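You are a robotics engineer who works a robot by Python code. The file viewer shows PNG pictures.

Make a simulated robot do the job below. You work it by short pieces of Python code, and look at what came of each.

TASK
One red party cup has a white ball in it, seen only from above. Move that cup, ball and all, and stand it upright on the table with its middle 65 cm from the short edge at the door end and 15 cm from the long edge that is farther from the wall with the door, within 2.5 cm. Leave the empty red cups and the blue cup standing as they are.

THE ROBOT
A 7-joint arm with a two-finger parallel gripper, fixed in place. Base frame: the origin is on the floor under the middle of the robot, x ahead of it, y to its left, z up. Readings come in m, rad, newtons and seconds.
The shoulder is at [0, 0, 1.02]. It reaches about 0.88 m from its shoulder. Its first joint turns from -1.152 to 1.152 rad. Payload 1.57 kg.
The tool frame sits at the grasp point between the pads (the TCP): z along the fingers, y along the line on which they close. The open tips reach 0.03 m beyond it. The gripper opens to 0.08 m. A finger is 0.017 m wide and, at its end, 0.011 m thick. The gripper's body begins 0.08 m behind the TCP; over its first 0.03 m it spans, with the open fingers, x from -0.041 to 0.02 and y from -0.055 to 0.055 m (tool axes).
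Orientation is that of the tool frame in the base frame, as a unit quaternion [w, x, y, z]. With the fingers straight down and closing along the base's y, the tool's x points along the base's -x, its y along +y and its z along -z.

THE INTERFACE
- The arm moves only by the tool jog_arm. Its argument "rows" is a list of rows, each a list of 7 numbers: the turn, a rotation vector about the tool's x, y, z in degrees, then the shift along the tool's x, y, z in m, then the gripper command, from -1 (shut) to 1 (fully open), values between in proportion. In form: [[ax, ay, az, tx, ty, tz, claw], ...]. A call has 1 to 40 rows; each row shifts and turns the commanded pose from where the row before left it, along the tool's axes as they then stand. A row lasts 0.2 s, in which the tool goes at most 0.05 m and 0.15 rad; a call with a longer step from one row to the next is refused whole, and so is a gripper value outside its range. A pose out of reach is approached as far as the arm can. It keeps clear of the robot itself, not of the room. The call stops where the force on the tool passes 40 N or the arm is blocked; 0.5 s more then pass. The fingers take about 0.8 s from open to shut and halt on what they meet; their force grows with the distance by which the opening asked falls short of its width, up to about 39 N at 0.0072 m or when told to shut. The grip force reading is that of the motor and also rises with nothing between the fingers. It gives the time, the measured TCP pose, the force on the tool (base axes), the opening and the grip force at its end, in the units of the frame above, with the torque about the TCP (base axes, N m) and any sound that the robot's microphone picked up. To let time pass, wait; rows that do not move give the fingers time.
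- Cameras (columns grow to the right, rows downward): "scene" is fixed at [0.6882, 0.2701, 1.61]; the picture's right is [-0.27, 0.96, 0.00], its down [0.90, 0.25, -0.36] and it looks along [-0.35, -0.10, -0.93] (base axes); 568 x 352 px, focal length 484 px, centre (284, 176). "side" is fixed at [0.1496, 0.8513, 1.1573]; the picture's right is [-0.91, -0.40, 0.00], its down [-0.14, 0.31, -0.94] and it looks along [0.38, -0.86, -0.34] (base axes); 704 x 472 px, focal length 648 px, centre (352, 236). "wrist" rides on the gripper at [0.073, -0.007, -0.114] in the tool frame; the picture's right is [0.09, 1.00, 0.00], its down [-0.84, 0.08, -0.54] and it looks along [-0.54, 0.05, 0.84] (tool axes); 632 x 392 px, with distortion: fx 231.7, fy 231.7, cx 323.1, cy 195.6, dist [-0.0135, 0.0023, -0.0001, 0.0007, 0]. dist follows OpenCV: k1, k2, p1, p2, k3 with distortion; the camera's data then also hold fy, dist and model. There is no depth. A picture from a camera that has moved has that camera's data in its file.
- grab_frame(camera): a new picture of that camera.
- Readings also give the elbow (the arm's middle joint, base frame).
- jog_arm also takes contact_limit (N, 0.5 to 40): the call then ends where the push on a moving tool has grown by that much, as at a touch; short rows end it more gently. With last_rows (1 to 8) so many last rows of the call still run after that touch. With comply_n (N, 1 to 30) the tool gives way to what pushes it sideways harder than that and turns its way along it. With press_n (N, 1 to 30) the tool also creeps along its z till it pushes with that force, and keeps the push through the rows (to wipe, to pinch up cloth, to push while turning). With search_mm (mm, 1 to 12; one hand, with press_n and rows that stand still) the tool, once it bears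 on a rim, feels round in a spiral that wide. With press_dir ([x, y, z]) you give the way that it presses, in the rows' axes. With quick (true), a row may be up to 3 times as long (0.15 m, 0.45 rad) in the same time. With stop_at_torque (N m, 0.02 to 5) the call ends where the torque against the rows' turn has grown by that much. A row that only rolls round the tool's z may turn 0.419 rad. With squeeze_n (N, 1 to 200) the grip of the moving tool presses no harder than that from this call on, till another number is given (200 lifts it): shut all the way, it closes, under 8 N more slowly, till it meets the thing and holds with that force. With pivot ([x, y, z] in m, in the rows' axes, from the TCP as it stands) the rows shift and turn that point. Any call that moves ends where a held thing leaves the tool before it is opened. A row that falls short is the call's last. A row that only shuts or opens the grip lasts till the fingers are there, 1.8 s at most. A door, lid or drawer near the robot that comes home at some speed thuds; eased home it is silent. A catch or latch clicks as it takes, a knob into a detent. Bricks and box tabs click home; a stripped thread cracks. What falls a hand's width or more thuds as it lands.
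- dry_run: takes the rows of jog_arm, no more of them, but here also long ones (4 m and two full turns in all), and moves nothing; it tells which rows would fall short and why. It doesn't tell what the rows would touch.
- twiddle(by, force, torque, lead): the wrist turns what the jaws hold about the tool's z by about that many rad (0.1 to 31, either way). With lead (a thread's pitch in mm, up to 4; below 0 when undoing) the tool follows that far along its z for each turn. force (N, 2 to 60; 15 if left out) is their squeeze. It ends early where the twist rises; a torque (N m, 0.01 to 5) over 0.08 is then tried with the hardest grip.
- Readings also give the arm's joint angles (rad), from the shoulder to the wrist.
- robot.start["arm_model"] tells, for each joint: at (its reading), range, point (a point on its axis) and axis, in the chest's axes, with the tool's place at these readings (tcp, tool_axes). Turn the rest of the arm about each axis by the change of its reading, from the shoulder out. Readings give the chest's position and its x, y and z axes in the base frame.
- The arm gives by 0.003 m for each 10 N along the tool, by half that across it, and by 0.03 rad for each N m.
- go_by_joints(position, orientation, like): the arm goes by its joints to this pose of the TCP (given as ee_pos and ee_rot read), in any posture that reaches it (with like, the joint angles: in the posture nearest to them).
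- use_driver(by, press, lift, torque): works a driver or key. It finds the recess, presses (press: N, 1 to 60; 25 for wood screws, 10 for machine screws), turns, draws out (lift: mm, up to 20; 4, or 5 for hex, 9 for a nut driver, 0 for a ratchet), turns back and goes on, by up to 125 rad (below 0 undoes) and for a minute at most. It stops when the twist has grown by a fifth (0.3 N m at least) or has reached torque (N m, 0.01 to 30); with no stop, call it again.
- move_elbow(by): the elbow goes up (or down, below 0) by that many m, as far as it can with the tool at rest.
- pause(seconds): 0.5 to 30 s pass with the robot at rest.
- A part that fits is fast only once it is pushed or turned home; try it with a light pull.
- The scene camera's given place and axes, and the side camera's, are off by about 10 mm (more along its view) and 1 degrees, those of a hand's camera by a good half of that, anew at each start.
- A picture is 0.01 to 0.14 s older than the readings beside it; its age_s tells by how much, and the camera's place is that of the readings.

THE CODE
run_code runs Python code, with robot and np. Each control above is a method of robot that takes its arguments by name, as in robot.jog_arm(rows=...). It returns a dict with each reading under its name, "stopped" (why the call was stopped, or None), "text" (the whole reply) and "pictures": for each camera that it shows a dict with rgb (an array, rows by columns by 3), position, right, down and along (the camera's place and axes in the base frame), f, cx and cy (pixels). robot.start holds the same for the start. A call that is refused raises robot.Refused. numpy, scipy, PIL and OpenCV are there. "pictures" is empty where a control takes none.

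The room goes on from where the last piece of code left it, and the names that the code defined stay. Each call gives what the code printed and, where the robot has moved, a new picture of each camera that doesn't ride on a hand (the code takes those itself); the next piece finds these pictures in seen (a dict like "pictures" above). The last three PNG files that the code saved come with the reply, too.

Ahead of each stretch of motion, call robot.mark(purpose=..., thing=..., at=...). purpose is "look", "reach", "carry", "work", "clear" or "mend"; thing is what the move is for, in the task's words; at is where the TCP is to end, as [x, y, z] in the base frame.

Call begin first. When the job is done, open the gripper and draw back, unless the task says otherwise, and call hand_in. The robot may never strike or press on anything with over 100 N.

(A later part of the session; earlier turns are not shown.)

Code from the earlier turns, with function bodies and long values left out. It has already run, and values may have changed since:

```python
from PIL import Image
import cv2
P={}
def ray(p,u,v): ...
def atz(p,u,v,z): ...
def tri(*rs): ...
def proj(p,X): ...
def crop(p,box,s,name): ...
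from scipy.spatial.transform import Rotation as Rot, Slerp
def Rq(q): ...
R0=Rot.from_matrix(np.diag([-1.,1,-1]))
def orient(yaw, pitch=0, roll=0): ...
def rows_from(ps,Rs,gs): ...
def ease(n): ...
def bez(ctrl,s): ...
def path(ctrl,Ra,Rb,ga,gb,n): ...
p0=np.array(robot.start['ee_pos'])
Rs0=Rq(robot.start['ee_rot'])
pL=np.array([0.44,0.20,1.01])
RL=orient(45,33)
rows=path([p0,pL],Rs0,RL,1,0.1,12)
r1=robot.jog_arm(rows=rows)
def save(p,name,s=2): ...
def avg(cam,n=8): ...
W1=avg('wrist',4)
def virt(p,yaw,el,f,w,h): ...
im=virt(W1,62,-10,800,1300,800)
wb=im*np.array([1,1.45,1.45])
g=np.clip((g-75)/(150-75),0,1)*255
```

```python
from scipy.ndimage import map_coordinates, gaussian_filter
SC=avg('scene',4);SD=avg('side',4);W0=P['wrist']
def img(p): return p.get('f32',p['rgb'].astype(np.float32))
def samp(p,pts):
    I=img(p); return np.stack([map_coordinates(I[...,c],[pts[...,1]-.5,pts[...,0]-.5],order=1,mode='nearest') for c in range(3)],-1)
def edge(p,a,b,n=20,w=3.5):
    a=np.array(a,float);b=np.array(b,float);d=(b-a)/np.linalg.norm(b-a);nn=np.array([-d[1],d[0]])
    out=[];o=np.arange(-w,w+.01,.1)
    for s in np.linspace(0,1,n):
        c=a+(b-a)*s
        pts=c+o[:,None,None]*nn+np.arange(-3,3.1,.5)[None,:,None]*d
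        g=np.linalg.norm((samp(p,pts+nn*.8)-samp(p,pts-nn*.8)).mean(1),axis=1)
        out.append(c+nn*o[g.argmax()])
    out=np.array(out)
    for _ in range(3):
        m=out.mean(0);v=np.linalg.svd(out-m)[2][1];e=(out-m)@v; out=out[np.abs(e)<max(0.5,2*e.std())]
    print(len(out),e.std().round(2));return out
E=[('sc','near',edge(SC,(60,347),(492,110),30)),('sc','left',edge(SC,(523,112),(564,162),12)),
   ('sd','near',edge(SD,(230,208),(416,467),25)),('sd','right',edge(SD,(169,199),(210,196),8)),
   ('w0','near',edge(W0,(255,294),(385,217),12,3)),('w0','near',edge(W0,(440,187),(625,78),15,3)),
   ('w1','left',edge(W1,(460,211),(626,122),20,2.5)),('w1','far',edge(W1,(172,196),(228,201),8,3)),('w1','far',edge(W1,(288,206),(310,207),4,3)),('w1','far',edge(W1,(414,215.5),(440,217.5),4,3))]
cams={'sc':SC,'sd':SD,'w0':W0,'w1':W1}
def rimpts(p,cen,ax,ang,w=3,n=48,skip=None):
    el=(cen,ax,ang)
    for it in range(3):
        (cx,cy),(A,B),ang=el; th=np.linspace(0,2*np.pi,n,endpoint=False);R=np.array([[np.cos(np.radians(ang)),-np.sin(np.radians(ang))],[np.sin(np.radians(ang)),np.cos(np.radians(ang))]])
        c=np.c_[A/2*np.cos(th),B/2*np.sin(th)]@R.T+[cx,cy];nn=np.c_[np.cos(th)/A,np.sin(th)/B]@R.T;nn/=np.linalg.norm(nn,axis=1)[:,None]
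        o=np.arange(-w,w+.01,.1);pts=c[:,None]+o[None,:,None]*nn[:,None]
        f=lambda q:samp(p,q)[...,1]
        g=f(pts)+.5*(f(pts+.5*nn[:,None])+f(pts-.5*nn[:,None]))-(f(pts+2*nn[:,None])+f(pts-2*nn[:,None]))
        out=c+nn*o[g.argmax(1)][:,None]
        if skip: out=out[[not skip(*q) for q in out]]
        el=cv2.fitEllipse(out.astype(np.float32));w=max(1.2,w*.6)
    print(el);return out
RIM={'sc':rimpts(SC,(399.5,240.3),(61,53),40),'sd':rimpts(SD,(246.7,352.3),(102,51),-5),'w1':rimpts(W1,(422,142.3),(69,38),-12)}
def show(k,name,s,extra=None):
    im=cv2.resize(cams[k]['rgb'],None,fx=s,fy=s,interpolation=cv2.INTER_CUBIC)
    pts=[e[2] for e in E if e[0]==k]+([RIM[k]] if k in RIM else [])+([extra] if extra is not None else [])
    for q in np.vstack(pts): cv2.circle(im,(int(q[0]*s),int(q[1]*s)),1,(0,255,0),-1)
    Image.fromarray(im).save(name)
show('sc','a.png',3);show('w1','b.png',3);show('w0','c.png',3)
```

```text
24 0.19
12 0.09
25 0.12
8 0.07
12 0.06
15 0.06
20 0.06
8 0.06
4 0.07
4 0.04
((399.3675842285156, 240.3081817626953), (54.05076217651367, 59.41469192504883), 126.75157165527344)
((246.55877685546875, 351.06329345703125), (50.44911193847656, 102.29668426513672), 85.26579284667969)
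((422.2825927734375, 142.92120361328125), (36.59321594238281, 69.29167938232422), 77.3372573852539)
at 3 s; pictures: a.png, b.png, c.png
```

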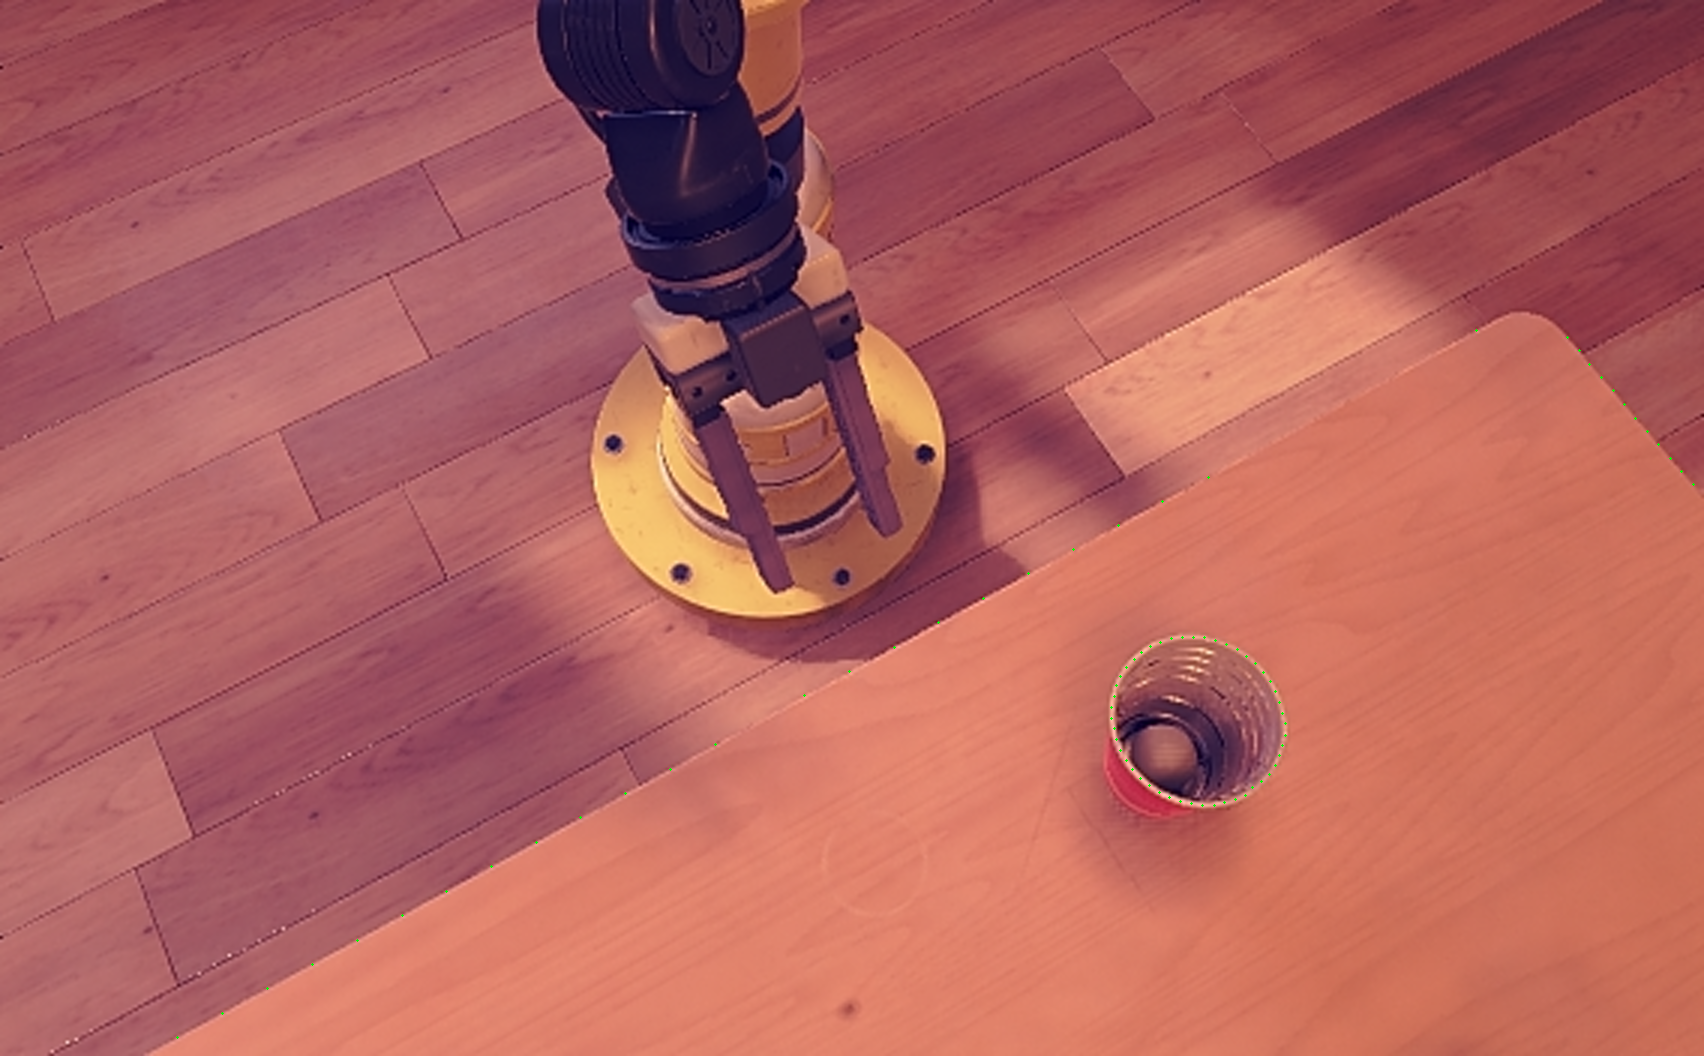

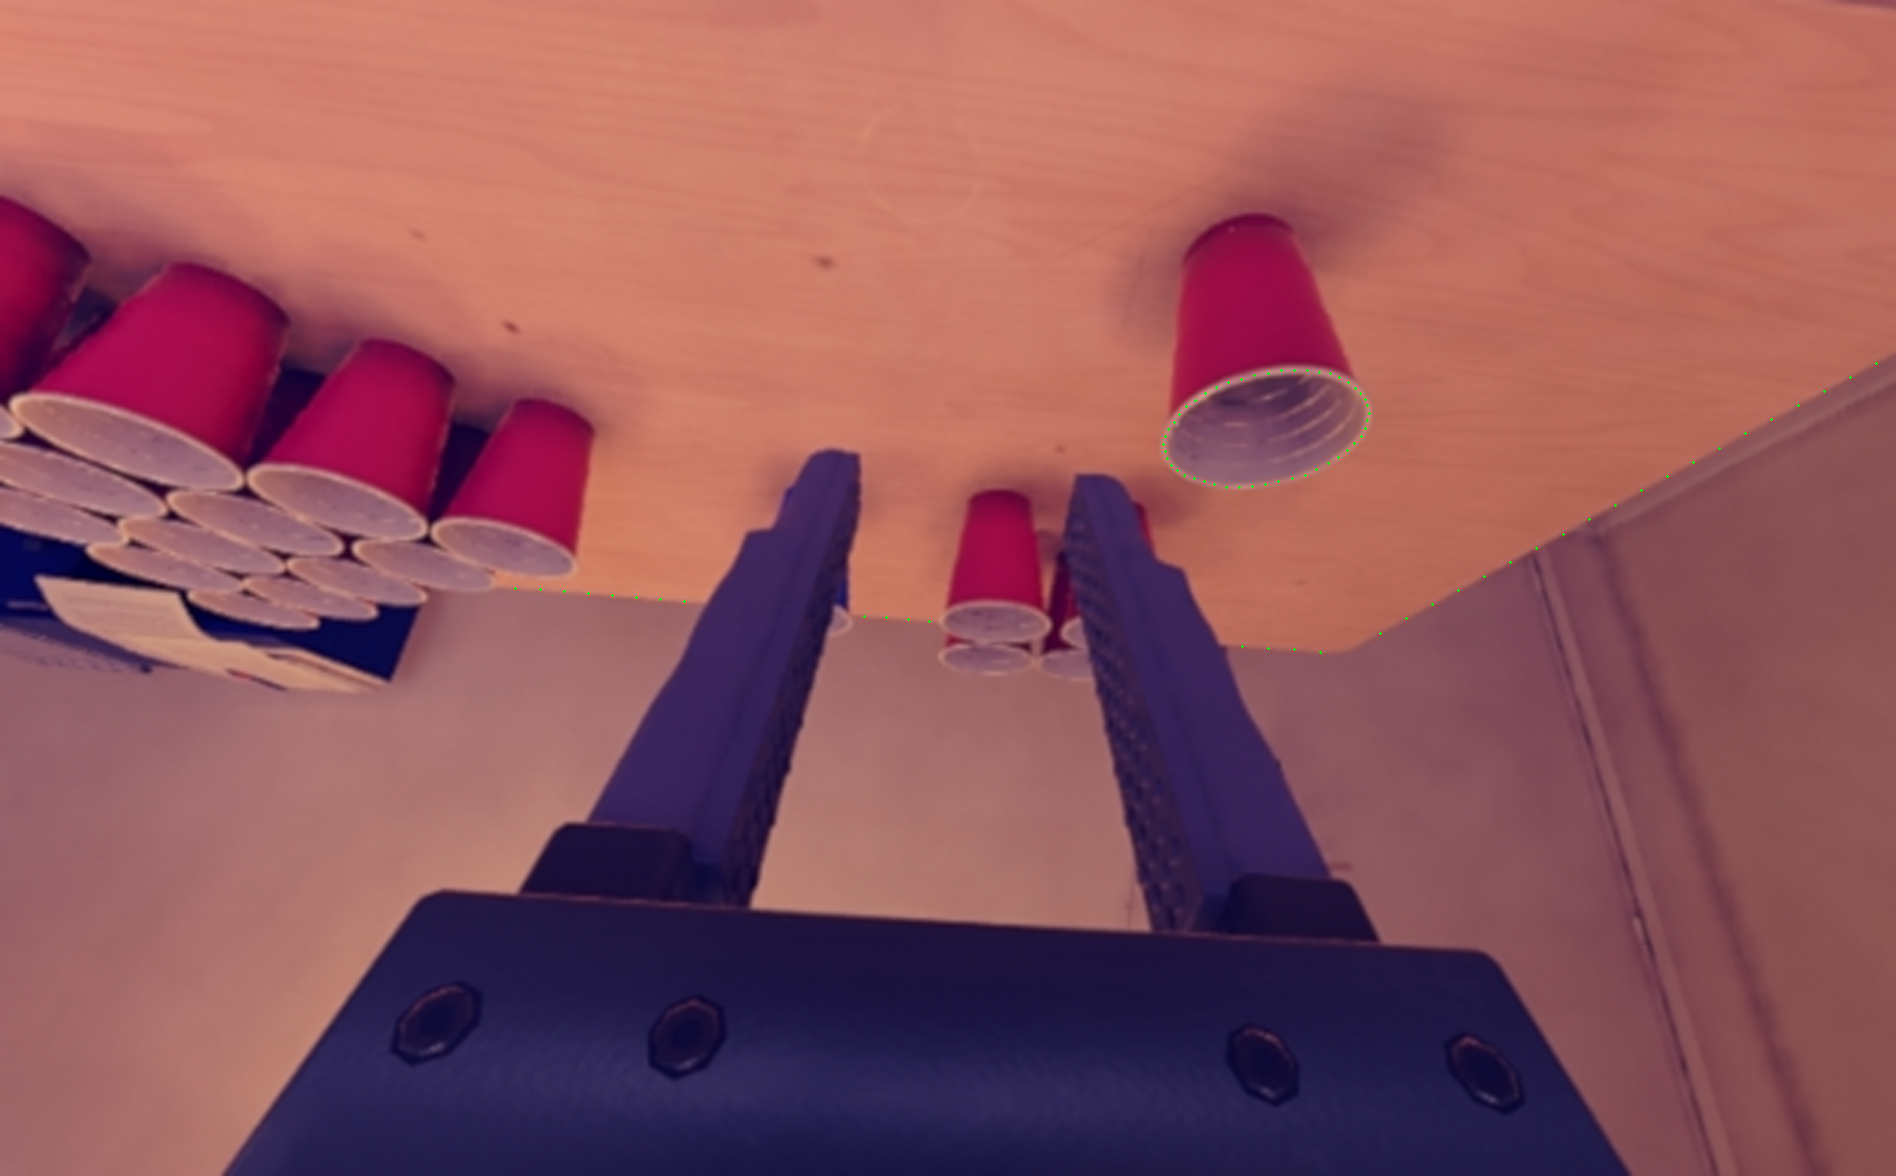

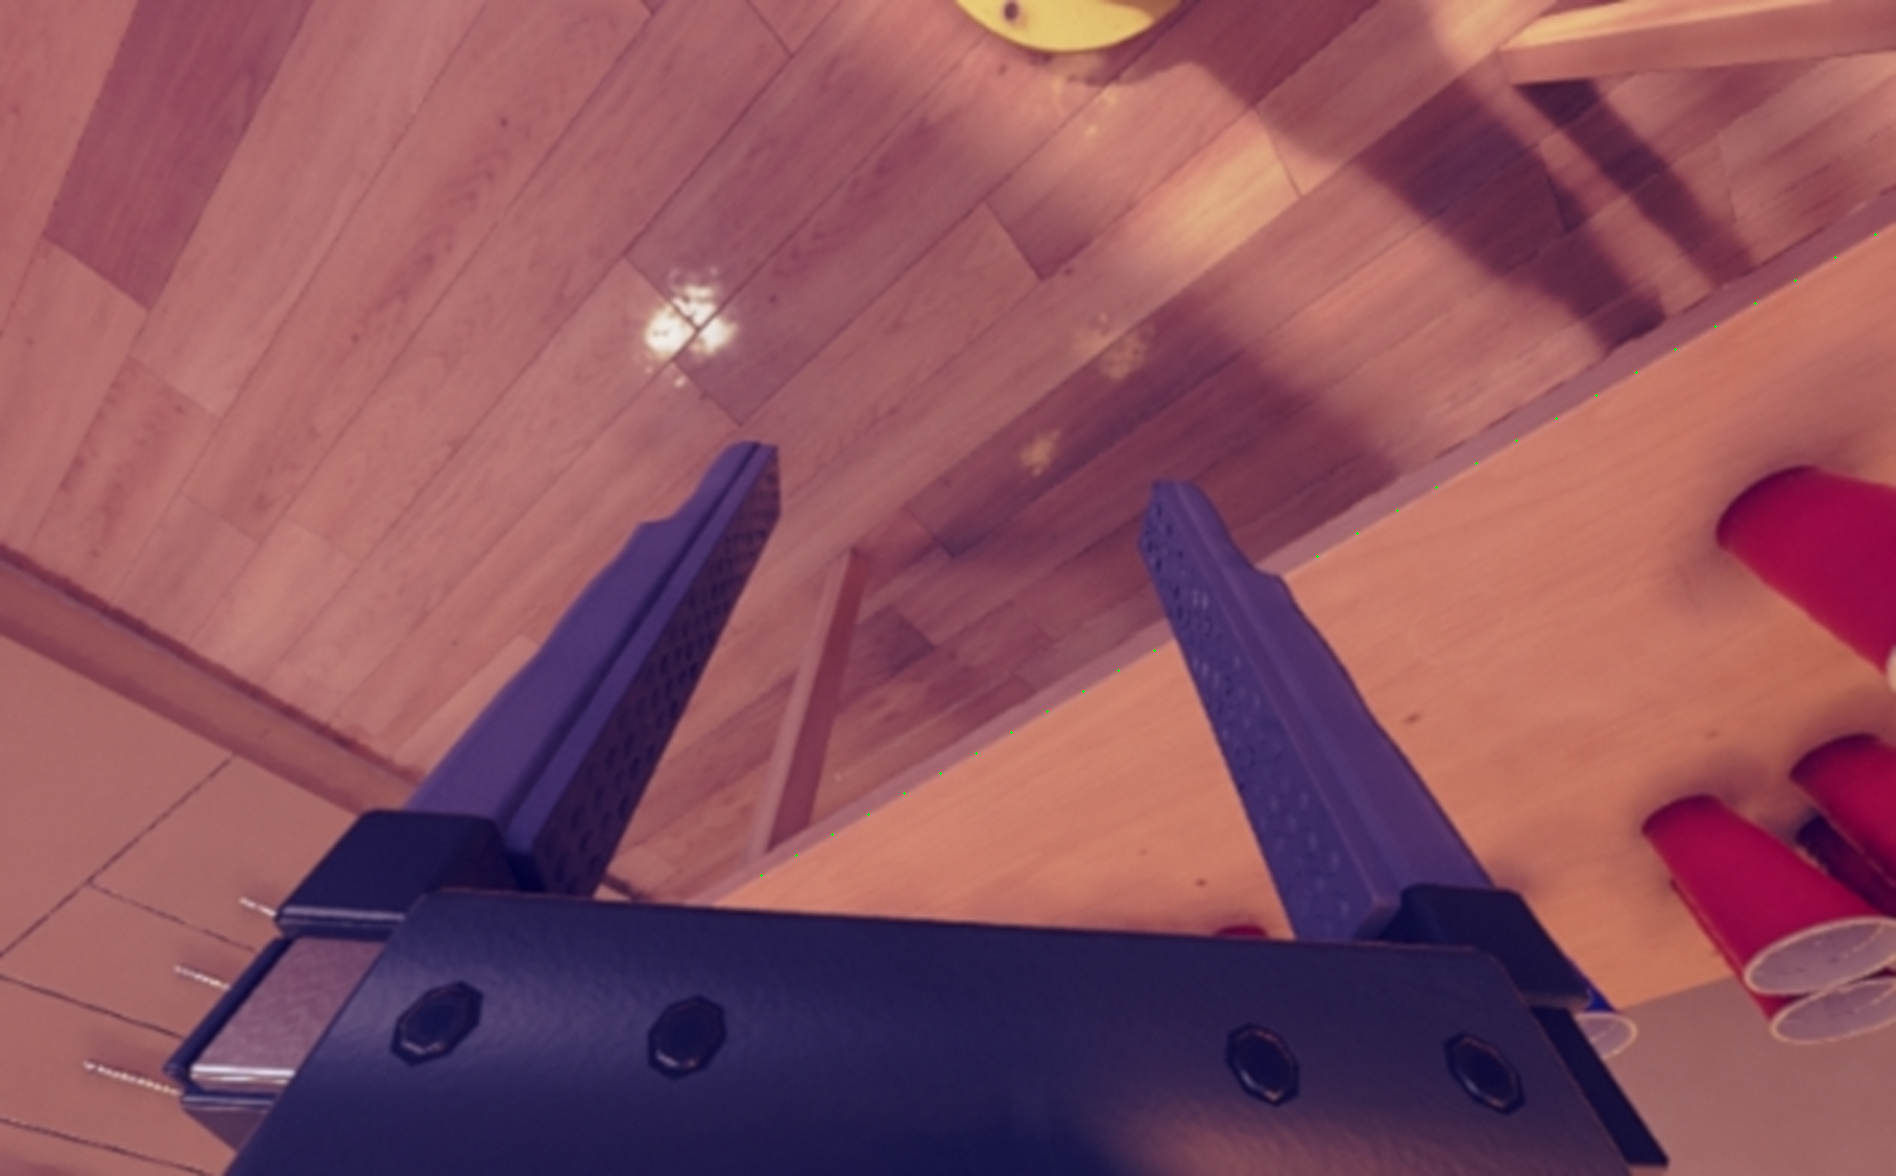

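```python
def tips(r):
    R=Rq(r['ee_rot']);w=r['gripper_width']
    return np.array([np.array(r['ee_pos'])+R.apply([x,s*(w/2+y),0.03]) for s in(-1,1) for x,y in[(-.0085,0),(.0085,0),(.0085,.011),(-.0085,.011)]])
tiles=[]
for p,r in [(P['scene'],robot.start),(SC,r1),(P['side'],robot.start),(SD,r1)]:
    uv=proj(p,tips(r));c=uv.mean(0).astype(int);s=8
    t=cv2.resize(p['rgb'][c[1]-40:c[1]+25,c[0]-45:c[0]+45],None,fx=s,fy=s,interpolation=cv2.INTER_CUBIC)
    t=np.clip(255*(t/255.)**.7,0,255).astype(np.uint8)
    q=((uv-[c[0]-45,c[1]-40])*s).astype(np.int32)
    cv2.polylines(t,[q[:4],q[4:]],True,(0,255,0),1);tiles.append(t);print(c-[45,40],uv[:4].mean(0),uv[4:].mean(0))
Image.fromarray(np.vstack([np.hstack(tiles[:2]),np.hstack(tiles[2:])])).save('t.png')
th=np.linspace(0,2*np.pi,40)
im=cv2.resize(P['scene']['rgb'],None,fx=6,fy=6,interpolation=cv2.INTER_CUBIC)
for q in proj(P['scene'],np.c_[.21*np.cos(th),.21*np.sin(th),0*th+.01]): cv2.circle(im,(int(q[0]*6),int(q[1]*6)),2,(0,255,0),-1)
Image.fromarray(im[500:1350,1050:2000]).save('base.png')
im=cv2.resize(W1['rgb'],None,fx=8,fy=8,interpolation=cv2.INTER_CUBIC);q=(proj(W1,tips(r1))*8).astype(np.int32);cv2.polylines(im,[q[:4],q[4:]],True,(0,255,0),1)
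Image.fromarray(im[1000:1700,1900:3300]).save('wt.png')
```

```text
[75 42] [92.5726 75.396 ] [147.7977  89.3338]
[243 135] [270.7155 184.6172] [305.9172 166.2196]
[426  97] [479.0668 132.253 ] [463.936  143.5938]
[291 124] [327.4973 158.9923] [344.5255 169.9162]
at 3 s; pictures: t.png, base.png, wt.png
```

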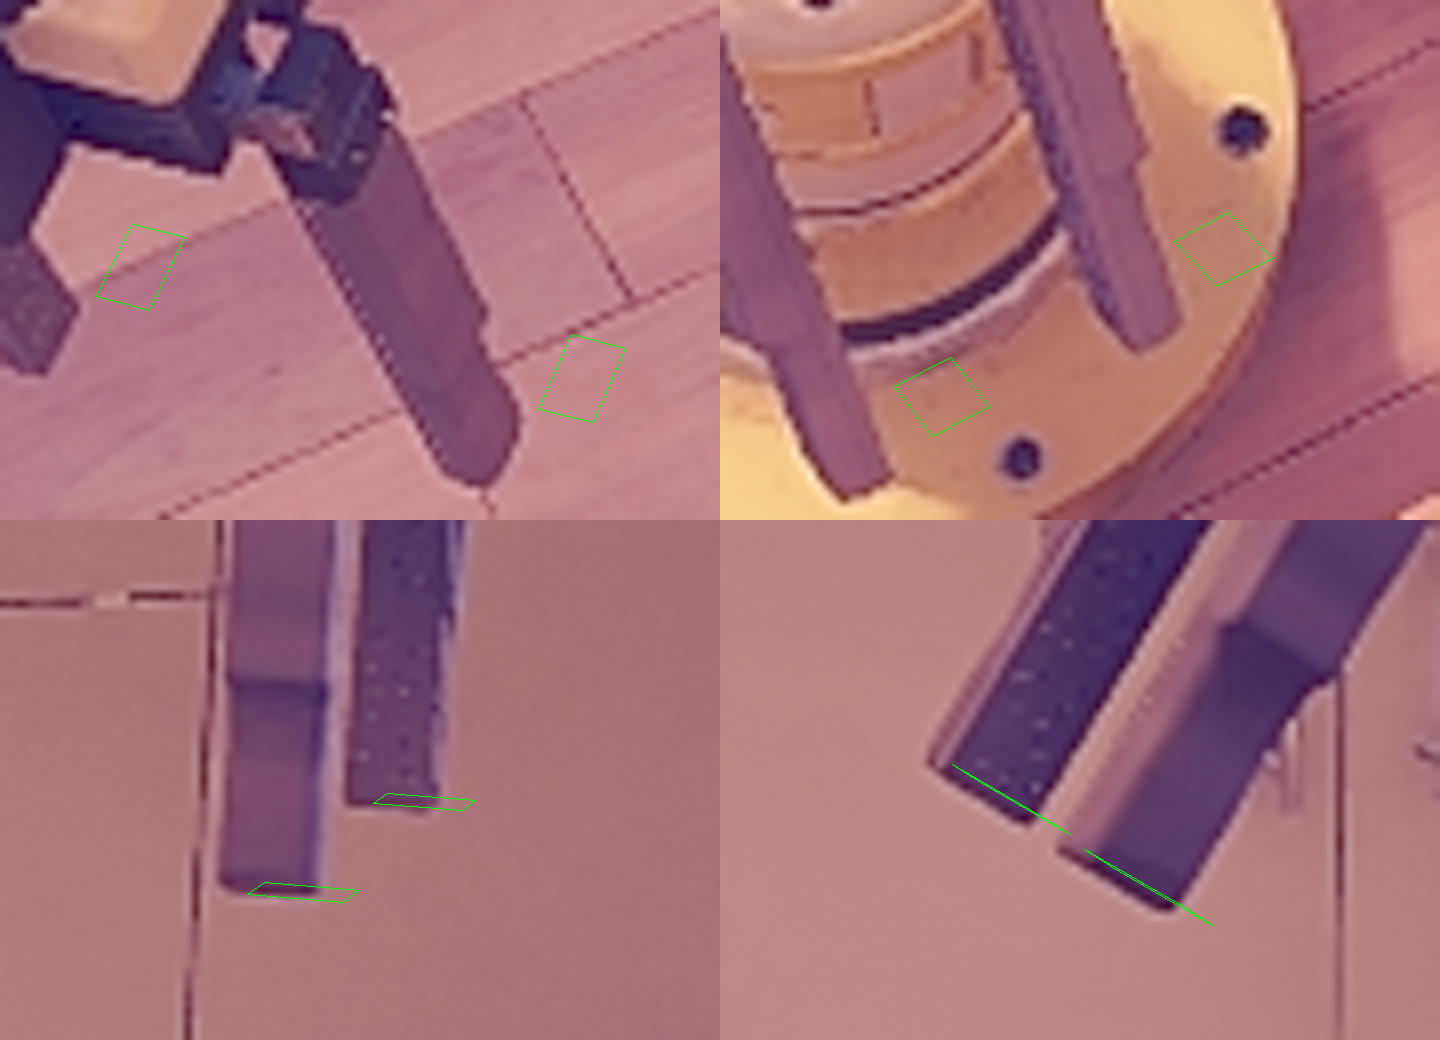

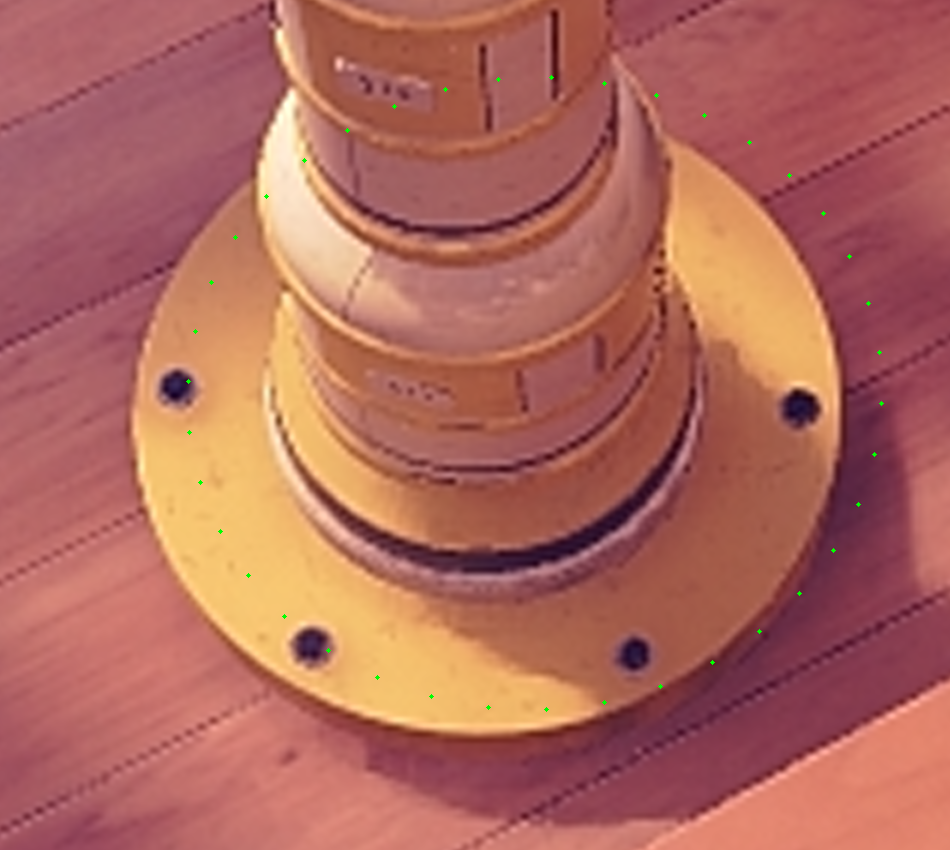

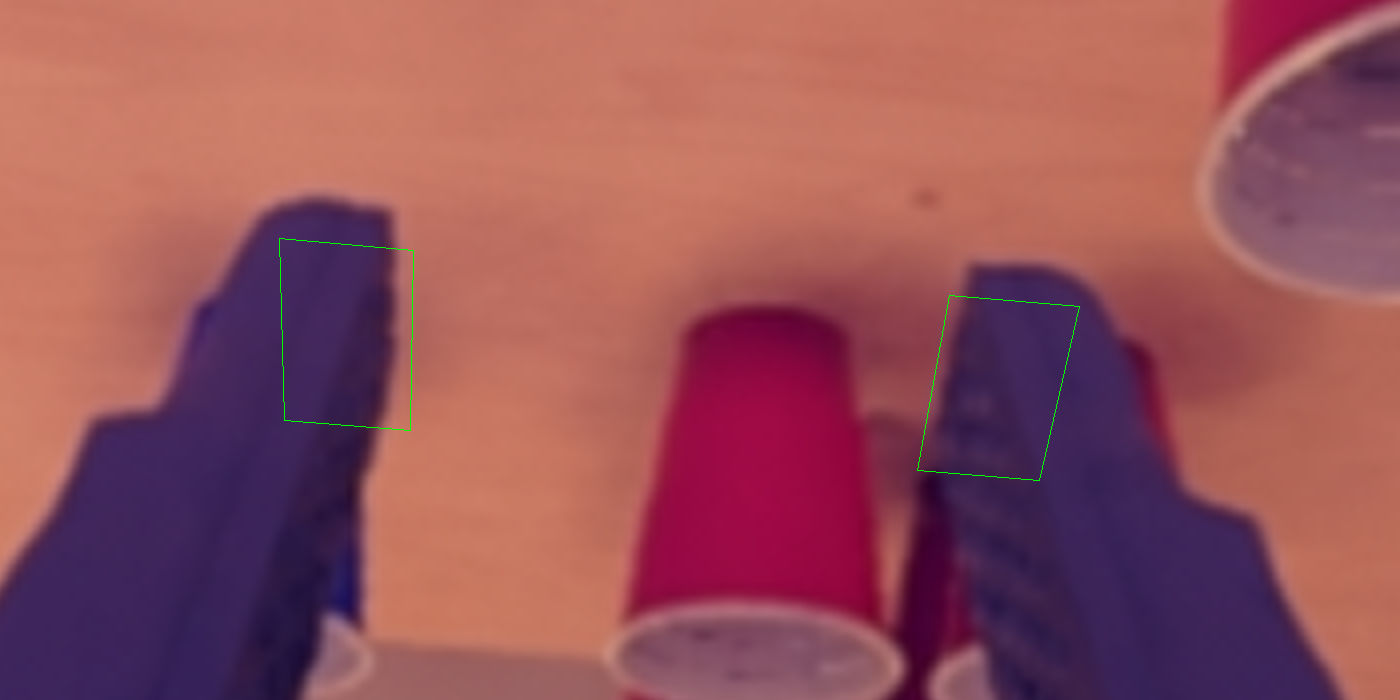

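```python
from scipy.optimize import least_squares
POSE={'w0':robot.start,'w1':r1}
def dark(p,u,v,w=3):
    g=img(p).sum(2);d=gaussian_filter(g,1.0)-gaussian_filter(g,4)
    U,V=np.meshgrid(np.arange(u-w,u+w,.1),np.arange(v-w,v+w,.1));s=map_coordinates(d,[V-.5,U-.5],order=3);i=s.argmin();return (U.flat[i],V.flat[i])
KN={'A':{'sc':(283,336),'sd':(186,349),'w0':(470.5,239.5),'w1':(274.7,87.5)},'B':{'sd':(112,290),'w0':(400.3,294.3),'w1':(170.5,109)},'C':{'sd':(159.5,280),'w0':(381,284),'w1':(139.3,78.3)},'D':{'w0':(571,245),'w1':(353.2,149.7)}}
KN={n:{k:dark(cams[k],*uv,2) for k,uv in d.items()} for n,d in KN.items()}
TIP=[('sc',robot.start,-1,(79.1,83.3)),('sc',robot.start,1,(134.75,97.4)),('sc',r1,-1,(259,192.9)),('sc',r1,1,(295.1,174.6)),
('sd',robot.start,-1,(475.1,132.5)),('sd',robot.start,1,(460,143.3)),('sd',r1,-1,(323.75,158.6)),('sd',r1,1,(340.6,169.4))]
WT=[('w1',-1,(286.5,151.4)),('w1',1,(358.75,158.25)),('w0',-1,(258.7,148.7)),('w0',1,(385,160.7))]
BOLT=(np.array([(176,386),(311,645),(634,653),(800,407)])+[1050,500])/6
def corr(p,d):
    M=np.c_[p['right'],p['down'],p['along']];q=dict(p);q['position']=p['position']+M@d[:3]
    M=M@Rot.from_rotvec(d[3:]).as_matrix();q['right'],q['down'],q['along']=M.T;return q
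def CC(x): return {k:corr(p,x[0:6] if k.startswith('sc') else x[6:12] if k.startswith('sd') else x[12:18]) for k,p in cams.items()}
def atzs(p,uv,z): return np.array([atz(p,*q,z) for q in uv])
def res(x,verbose=False):
    C=CC(x);z,a,dn,df,dl,dr=x[18:24];cup=x[24:27];rr=x[27];br,bp,bz=x[28:31];kn=x[31:].reshape(-1,2)
    n=np.array([np.cos(a),np.sin(a),0]);t=np.array([np.sin(a),-np.cos(a),0]);o={}
    o['prior']=x[:18]/np.r_[[.008,.008,.015,.014,.014,.014]*2,[.004,.004,.007,.008,.008,.008]]
    for i,(k,nm,uv) in enumerate(E):
        uv=uv[[0,len(uv)//2,-1]]
        ax,d={'near':(n,dn),'far':(n,df),'left':(t,dl),'right':(t,dr)}[nm]
        e=atzs(C[k],uv,z)@ax-d;g=np.hypot(atzs(C[k],uv+[1,0],z)@ax-d-e,atzs(C[k],uv+[0,1],z)@ax-d-e)
        o[k+nm+str(i)]=e/g/.6
    for k,uv in RIM.items():
        uv=uv[::3];f=lambda uv:np.linalg.norm(atzs(C[k],uv,cup[2])-cup,axis=1)-rr
        e=f(uv);o['rim'+k]=e/np.hypot(f(uv+[.1,0])-e,f(uv+[0,.1])-e)*.1/1.2
    for (nm,d),q in zip(KN.items(),kn):
        o['kn'+nm]=np.concatenate([(proj(C[k],[*q,z])[0]-uv)/.7 for k,uv in d.items()])
    o['tip']=np.concatenate([(proj(C[k],np.array(r['ee_pos'])+Rq(r['ee_rot']).apply([0,s*(r['gripper_width']/2+.0055),.03]))[0]-uv)/1.2 for k,r,s,uv in TIP])
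    o['wt']=np.concatenate([(proj(C[k],np.array(POSE[k]['ee_pos'])+Rq(POSE[k]['ee_rot']).apply([.0085,s*(POSE[k]['gripper_width']/2+.001),.03]))[0]-uv)/2 for k,s,uv in WT])
    th=bp+np.radians([-90,-30,30,90]);o['bolt']=np.r_[((proj(C['sc'],np.c_[br*np.cos(th),br*np.sin(th),[bz]*4])-BOLT)/.7).ravel(),(bz-.025)/.01]
    if verbose:
        for k,v in o.items():print(k,np.round(v,1))
    return np.concatenate(list(o.values()))
x0=np.r_[np.zeros(18),.73,.795,.46,1.25,-.37,1.0,.46,.41,.85,.046,.19,.35,.025,np.concatenate([atz(W1,*d['w1'],.73)[:2] for d in KN.values()])]
def fit(x0):
    S=least_squares(res,x0,x_scale=.01,diff_step=None);x=S.x;res(x,True);sd=np.sqrt(np.diag(np.linalg.inv(S.jac.T@S.jac)))
    print('table',x[18:24],sd[18:24]);print('size',x[21]-x[20],x[23]-x[22]);print('cup',x[24:28],sd[24:28]);return x
X=fit(x0)
```

```text
prior [ 1.  -0.8  0.3  0.6  0.8  0.1 -0.1  0.2 -0.   0.   0.6 -0.7  0.3  0.1
  0.8 -1.2 -0.1 -0.9]
scnear0 [0.3 0.6 0.8]
scleft1 [ 0.3  0.4 -0.2]
sdnear2 [ 0.6 -0.2 -0.2]
sdright3 [ 0.1  0.1 -0.1]
w0near4 [-0.5 -0.2 -0.4]
w0near5 [-0.4 -0.3 -0.2]
w1left6 [-0.1 -0.2 -0.5]
w1far7 [ 0.1 -0.1  0.1]
w1far8 [0.1 0.  0.1]
w1far9 [-0.  -0.2 -0.1]
rimsc [-0.1 -0.2 -0.2 -0.1  0.1  0.1 -0.   0.  -0.1 -0.1 -0.3 -0.2 -0.1 -0.1
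  0.  -0.2]
rimsd [-0.5  0.2  0.3  0.3 -0.   0.3  0.1  0.2  0.1 -0.1 -0.1  0.1 -0.1 -0.
  0.2 -0.1]
rimw1 [-0.   0.2 -0.3 -0.  -0.2 -0.2  0.   0.1  0.2  0.2  0.4 -0.3 -0.1  0.1
  0.   0.1]
knA [-0.3  0.6  0.1  0.5 -0.1 -0.4  0.2 -0.2]
knB [-0.1  0.1 -0.1 -0.2 -0.  -0.1]
knC [ 0.1 -0.  -0.3 -0.1  0.1  0.3]
knD [ 0.  -0.  -0.1 -0. ]
tip [ 0.8 -0.   0.9 -0.1  0.2  0.5 -0.4  0.2 -0.3  0.2 -0.3  0.4 -0.2 -0.9
 -0.1 -0.8]
wt [-0.8  0.1 -0.5 -0.   0.5 -0.3  0.7 -0.7]
bolt [-0.   0.2  0.1  0.  -0.1  0.6 -0.4 -0.1  1. ]
table [ 0.7381  0.7871  0.4595  1.2097 -0.3894  0.9423] [0.0013 0.0025 0.001  0.0063 0.0024 0.0073]
size 0.7501459368841739 1.3317175676036461
cup [0.4437 0.4096 0.8558 0.0459] [0.0009 0.0013 0.0011 0.0003]
at 3 s; pictures: none, as the robot has not moved
```

```python
C=CC(X);cup=X[24:27].copy();zt=X[18];a=X[19]
nv=np.array([np.cos(a),np.sin(a),0]);tv=np.array([np.sin(a),-np.cos(a),0])
goal=nv*(X[20]+.15)+tv*(X[22]+.65);print('goal',goal,'now',cup@tv-X[22],cup@nv-X[20])
G=img(SD)[...,1]
for v in range(372,464,5):
    out=[]
    for rng in (np.arange(190,240,.1),np.arange(305,260,-.1)):
        s=map_coordinates(G,[np.full(len(rng),v),rng-.5],order=1);u=rng[np.argmax(s<60)]
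        o,d=ray(C['sd'],u,v+.5);k=((cup-o)[:2]@d[:2])/(d[:2]@d[:2]);q=o+k*d;out+= [cup[2]-q[2],np.linalg.norm((q-cup)[:2])]
    print(v,np.array(out))
```

```text
goal [0.6148 0.2478 0.    ] now 0.41459394944287303 0.14377217433799694
372 [0.0185 0.0423 0.0265 0.0418]
377 [0.0239 0.0415 0.0319 0.0407]
382 [0.0292 0.0413 0.0373 0.0404]
387 [0.0348 0.0399 0.0428 0.0396]
392 [0.0401 0.0399 0.0482 0.0382]
397 [0.0457 0.0389 0.0538 0.0379]
402 [0.0513 0.0382 0.0593 0.0367]
407 [0.0568 0.038  0.0649 0.0357]
412 [0.0626 0.0364 0.0705 0.0353]
417 [0.0683 0.0358 0.0762 0.035 ]
422 [0.0739 0.0354 0.0819 0.0347]
427 [0.0796 0.0352 0.0876 0.034 ]
432 [0.0853 0.0348 0.0934 0.0329]
437 [0.0911 0.034  0.0991 0.0316]
442 [0.0972 0.0325 0.105  0.0308]
447 [0.1031 0.0318 0.1108 0.03  ]
452 [0.1091 0.0309 0.1167 0.029 ]
457 [0.1151 0.0299 0.1227 0.0297]
462 [0.1209 0.0305 0.1286 0.0279]
at 3 s; pictures: none, as the robot has not moved
```

```python
RG=orient(45,0,7.5);zg=RG.apply([0,0,1])
pG=cup+tv*0.0442+[0,0,-0.005];print(pG,zg)
N=14;s=ease(N)
ps=bez([pL,pL+(pG-.14*zg-pL)*.6,pG-.135*zg,pG-.085*zg,pG],s)
so=np.clip(np.arange(N+1)/(N-5),0,1);so=.5-.5*np.cos(np.pi*so)
Rs=Slerp([0,1],Rot.concatenate([RL,RG]))(so)
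rows=rows_from(ps,Rs,np.full(N+1,0.1))
th=np.linspace(0,6.283,100);wall=np.vstack([cup+np.c_[(.047-.13*h)*np.cos(th),(.047-.13*h)*np.sin(th),-h+0*th] for h in np.arange(0,.06,.005)])
for p,R,row in zip(ps[1:],Rs[1:],rows):
    T=p+R.apply([[0,-.028,.03],[0,.028,.03]])
    print(p,round(T[:,2].min()-cup[2],3),np.linalg.norm(T[:,None]-wall,axis=2).min(1),round(np.linalg.norm(row[3:6]),3),round(np.linalg.norm(row[:3]),1))
print(robot.dry_run(rows=rows)['text'])
```

```text
[0.475  0.3784 0.8508] [-0.0923  0.0923 -0.9914]
[0.4414 0.2049 1.0094] 0.128 [0.2112 0.1804] 0.005 1.0
[0.4455 0.2192 1.0075] 0.125 [0.1992 0.1694] 0.015 2.9
[0.4518 0.2408 1.0044] 0.12 [0.1813 0.1534] 0.023 4.5
[0.4592 0.2671 0.9997] 0.114 [0.1601 0.1353] 0.028 5.5
[0.4667 0.2947 0.9927] 0.106 [0.1382 0.1178] 0.029 5.9
[0.4732 0.32   0.9827] 0.095 [0.1168 0.1018] 0.028 5.5
[0.4779 0.3408 0.9688] 0.08 [0.0958 0.0865] 0.025 4.5
[0.4803 0.3559 0.9508] 0.062 [0.0744 0.07  ] 0.024 2.9
[0.4807 0.3657 0.9296] 0.04 [0.0529 0.0522] 0.023 1.0
[0.4797 0.3715 0.9069] 0.018 [0.0342 0.0363] 0.023 0.0
[0.4781 0.3749 0.8851] -0.004 [0.0261 0.03  ] 0.022 0.0
[0.4765 0.3768 0.867 ] -0.022 [0.0259 0.0302] 0.018 0.0
[0.4754 0.378  0.855 ] -0.034 [0.0259 0.0302] 0.012 0.0
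[0.475  0.3784 0.8508] -0.038 [0.0258 0.0302] 0.004 0.0
every row is in reach
at 3 s; pictures: scene, side
```

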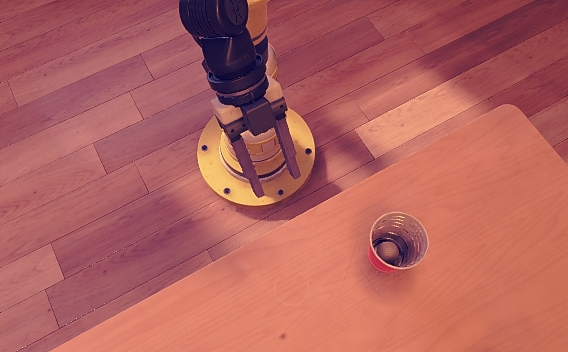

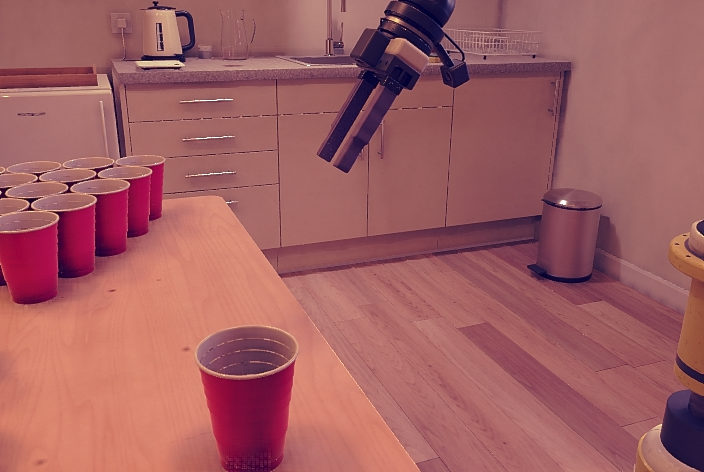

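```python
robot.mark(purpose='reach',thing='red party cup with the white ball',at=pG.tolist())
r2=robot.jog_arm(rows=rows);print(r2['text']);print((Rq(r2['ee_rot'])*RG.inv()).as_rotvec(degrees=True))
W2=avg('wrist',3);w=corr(W2,X[12:18])
im=cv2.resize(W2['rgb'],None,fx=3,fy=3,interpolation=cv2.INTER_CUBIC)
for q in proj(w,cup+X[27]*np.c_[np.cos(th),np.sin(th),0*th][::2]): cv2.circle(im,(int(q[0]*3),int(q[1]*3)),2,(0,255,0),-1)
Image.fromarray(im).save('w2.png')
```

```text
time_s: 6.3
ee_pos: [0.4752, 0.3783, 0.8523]
ee_rot: [-0.024, -0.382, 0.922, 0.062]
force: [0.0, 0.4, -0.1]
moment: [0.02, 0.02, 0.02]
gripper_width: 0.0449
grasp_force: 0.0
joint angles: [-0.625, 1.007, 0.14, 0.866, 0.143, 1.154, -0.223]
elbow: [0.2747, 0.1988, 1.1699]
joints allow a turn about the tool's z of: [3.142, -2.793]
chest position: [0.0001, 0.0006, 1.0202]
chest axes: [[1.0, 0.0, 0.0], [0.0, 1.0, 0.0], [0.0, 0.0, 1.0]]
[ 0.2111 -0.041  -0.0016]
at 6 s; pictures: scene, side, w2.png
```

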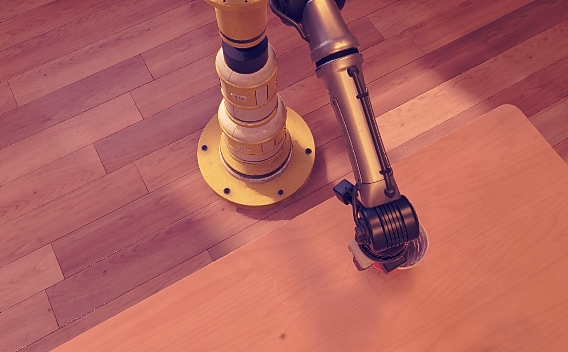

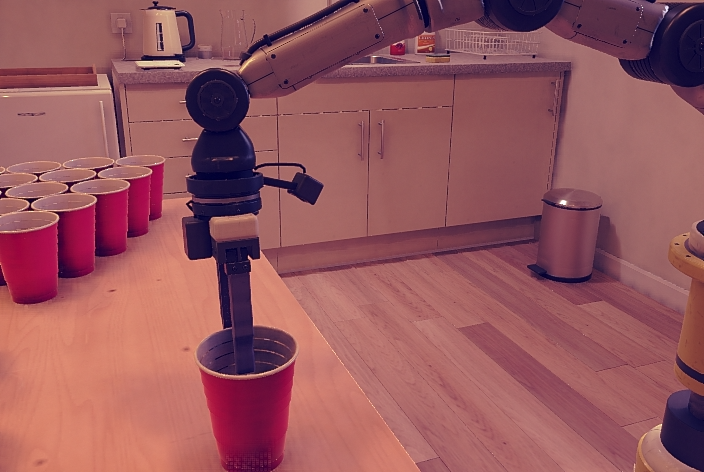

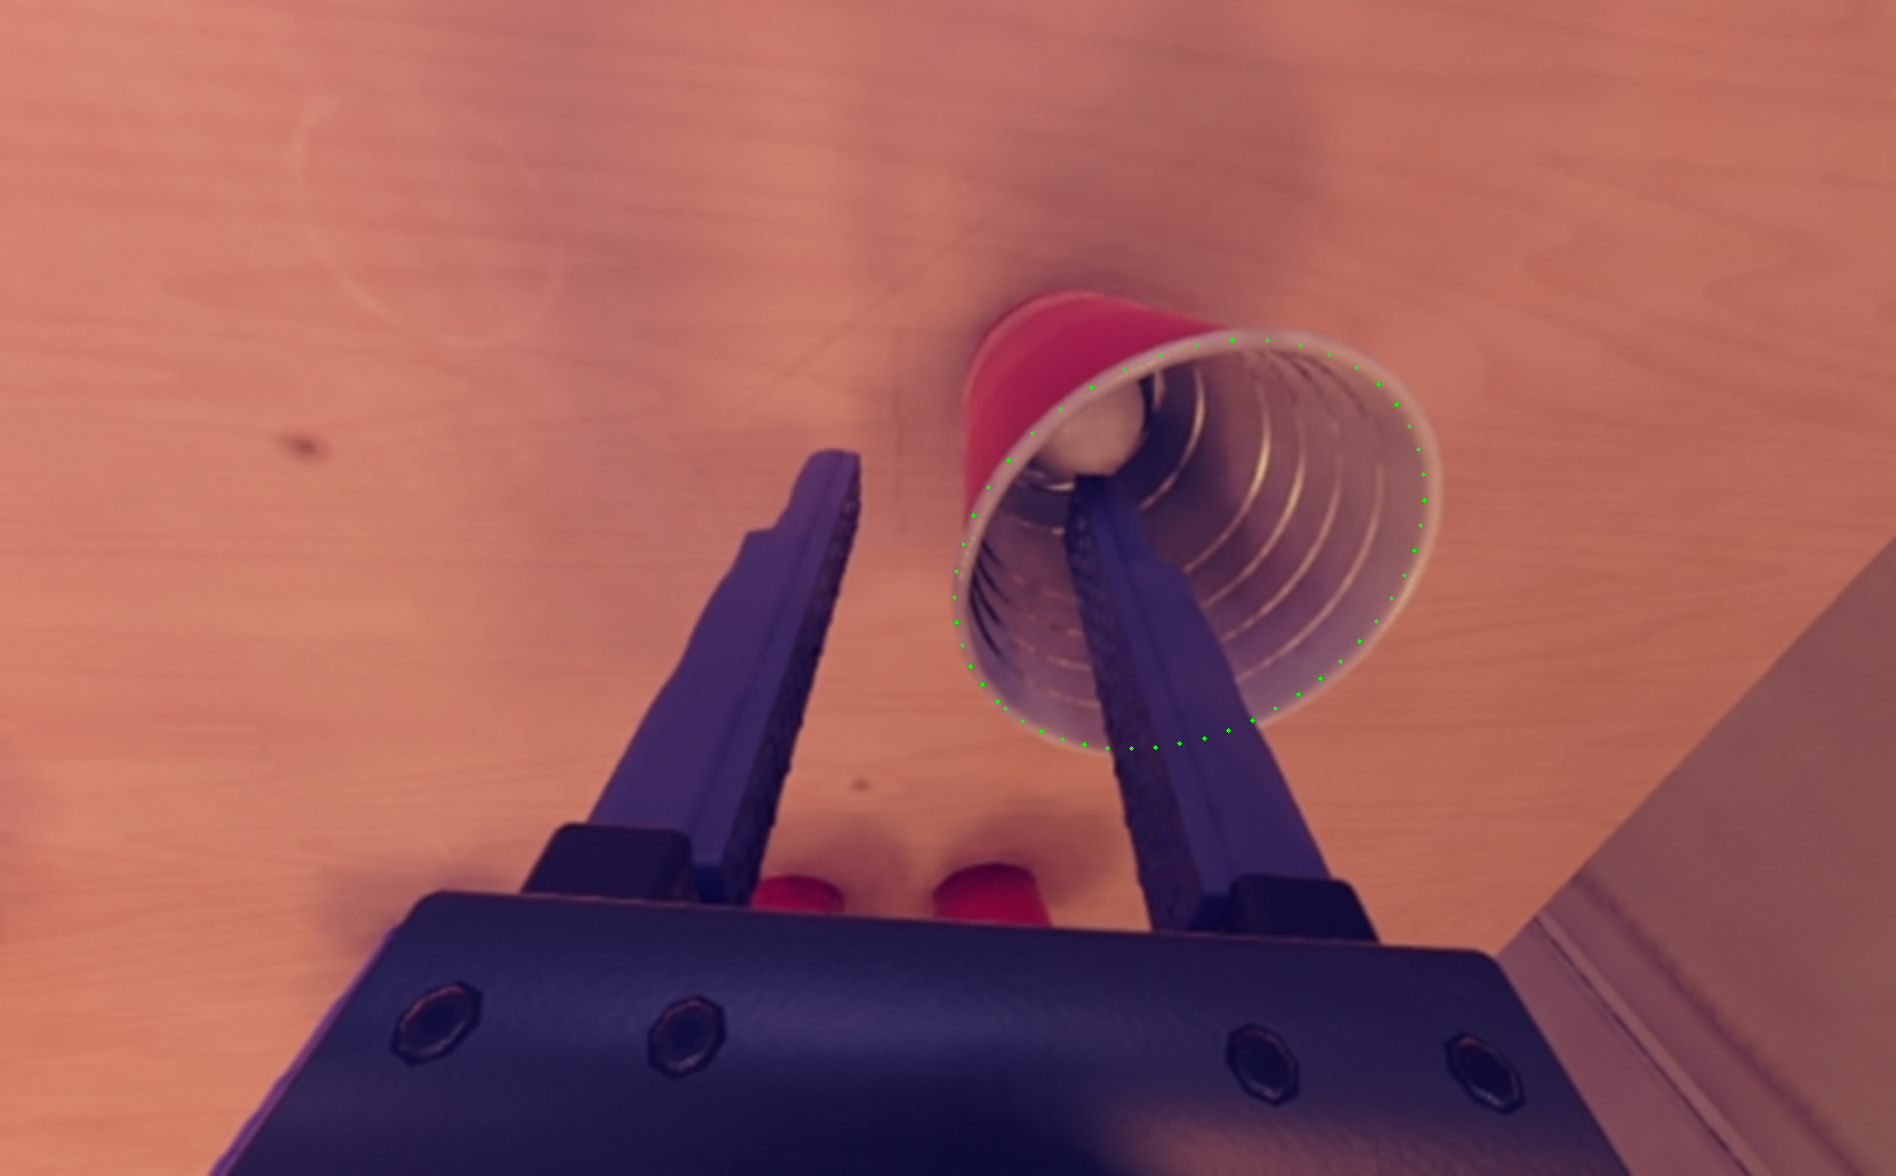

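```python
robot.mark(purpose='reach',thing='red party cup with the white ball',at=pG.tolist())
r3=robot.jog_arm(rows=[[0,0,0,0,0,0,-1]],squeeze_n=7);print(r3['text'])
W3=avg('wrist',3);w=corr(W3,X[12:18])
im=cv2.resize(W3['rgb'],None,fx=3,fy=3,interpolation=cv2.INTER_CUBIC)
for q in proj(w,cup+X[27]*np.c_[np.cos(th),np.sin(th),0*th][::2]): cv2.circle(im,(int(q[0]*3),int(q[1]*3)),2,(0,255,0),-1)
Image.fromarray(im).save('w3.png')
```

```text
time_s: 9.1
ee_pos: [0.4751, 0.3784, 0.8523]
ee_rot: [-0.024, -0.382, 0.922, 0.062]
force: [0.1, 0.5, 0.4]
mean force: [-0.01, -0.03, -0.03]
moment: [0.0, 0.05, -0.01]
gripper_width: 0.0038
grasp_force: 17.3
joint angles: [-0.625, 1.007, 0.14, 0.866, 0.145, 1.154, -0.223]
elbow: [0.2747, 0.1988, 1.1699]
joints allow a turn about the tool's z of: [3.142, -2.793]
chest position: [0.0001, 0.0006, 1.0202]
chest axes: [[1.0, 0.0, 0.0], [0.0, 1.0, 0.0], [0.0, 0.0, 1.0]]
at 9 s; pictures: scene, side, w3.png
```

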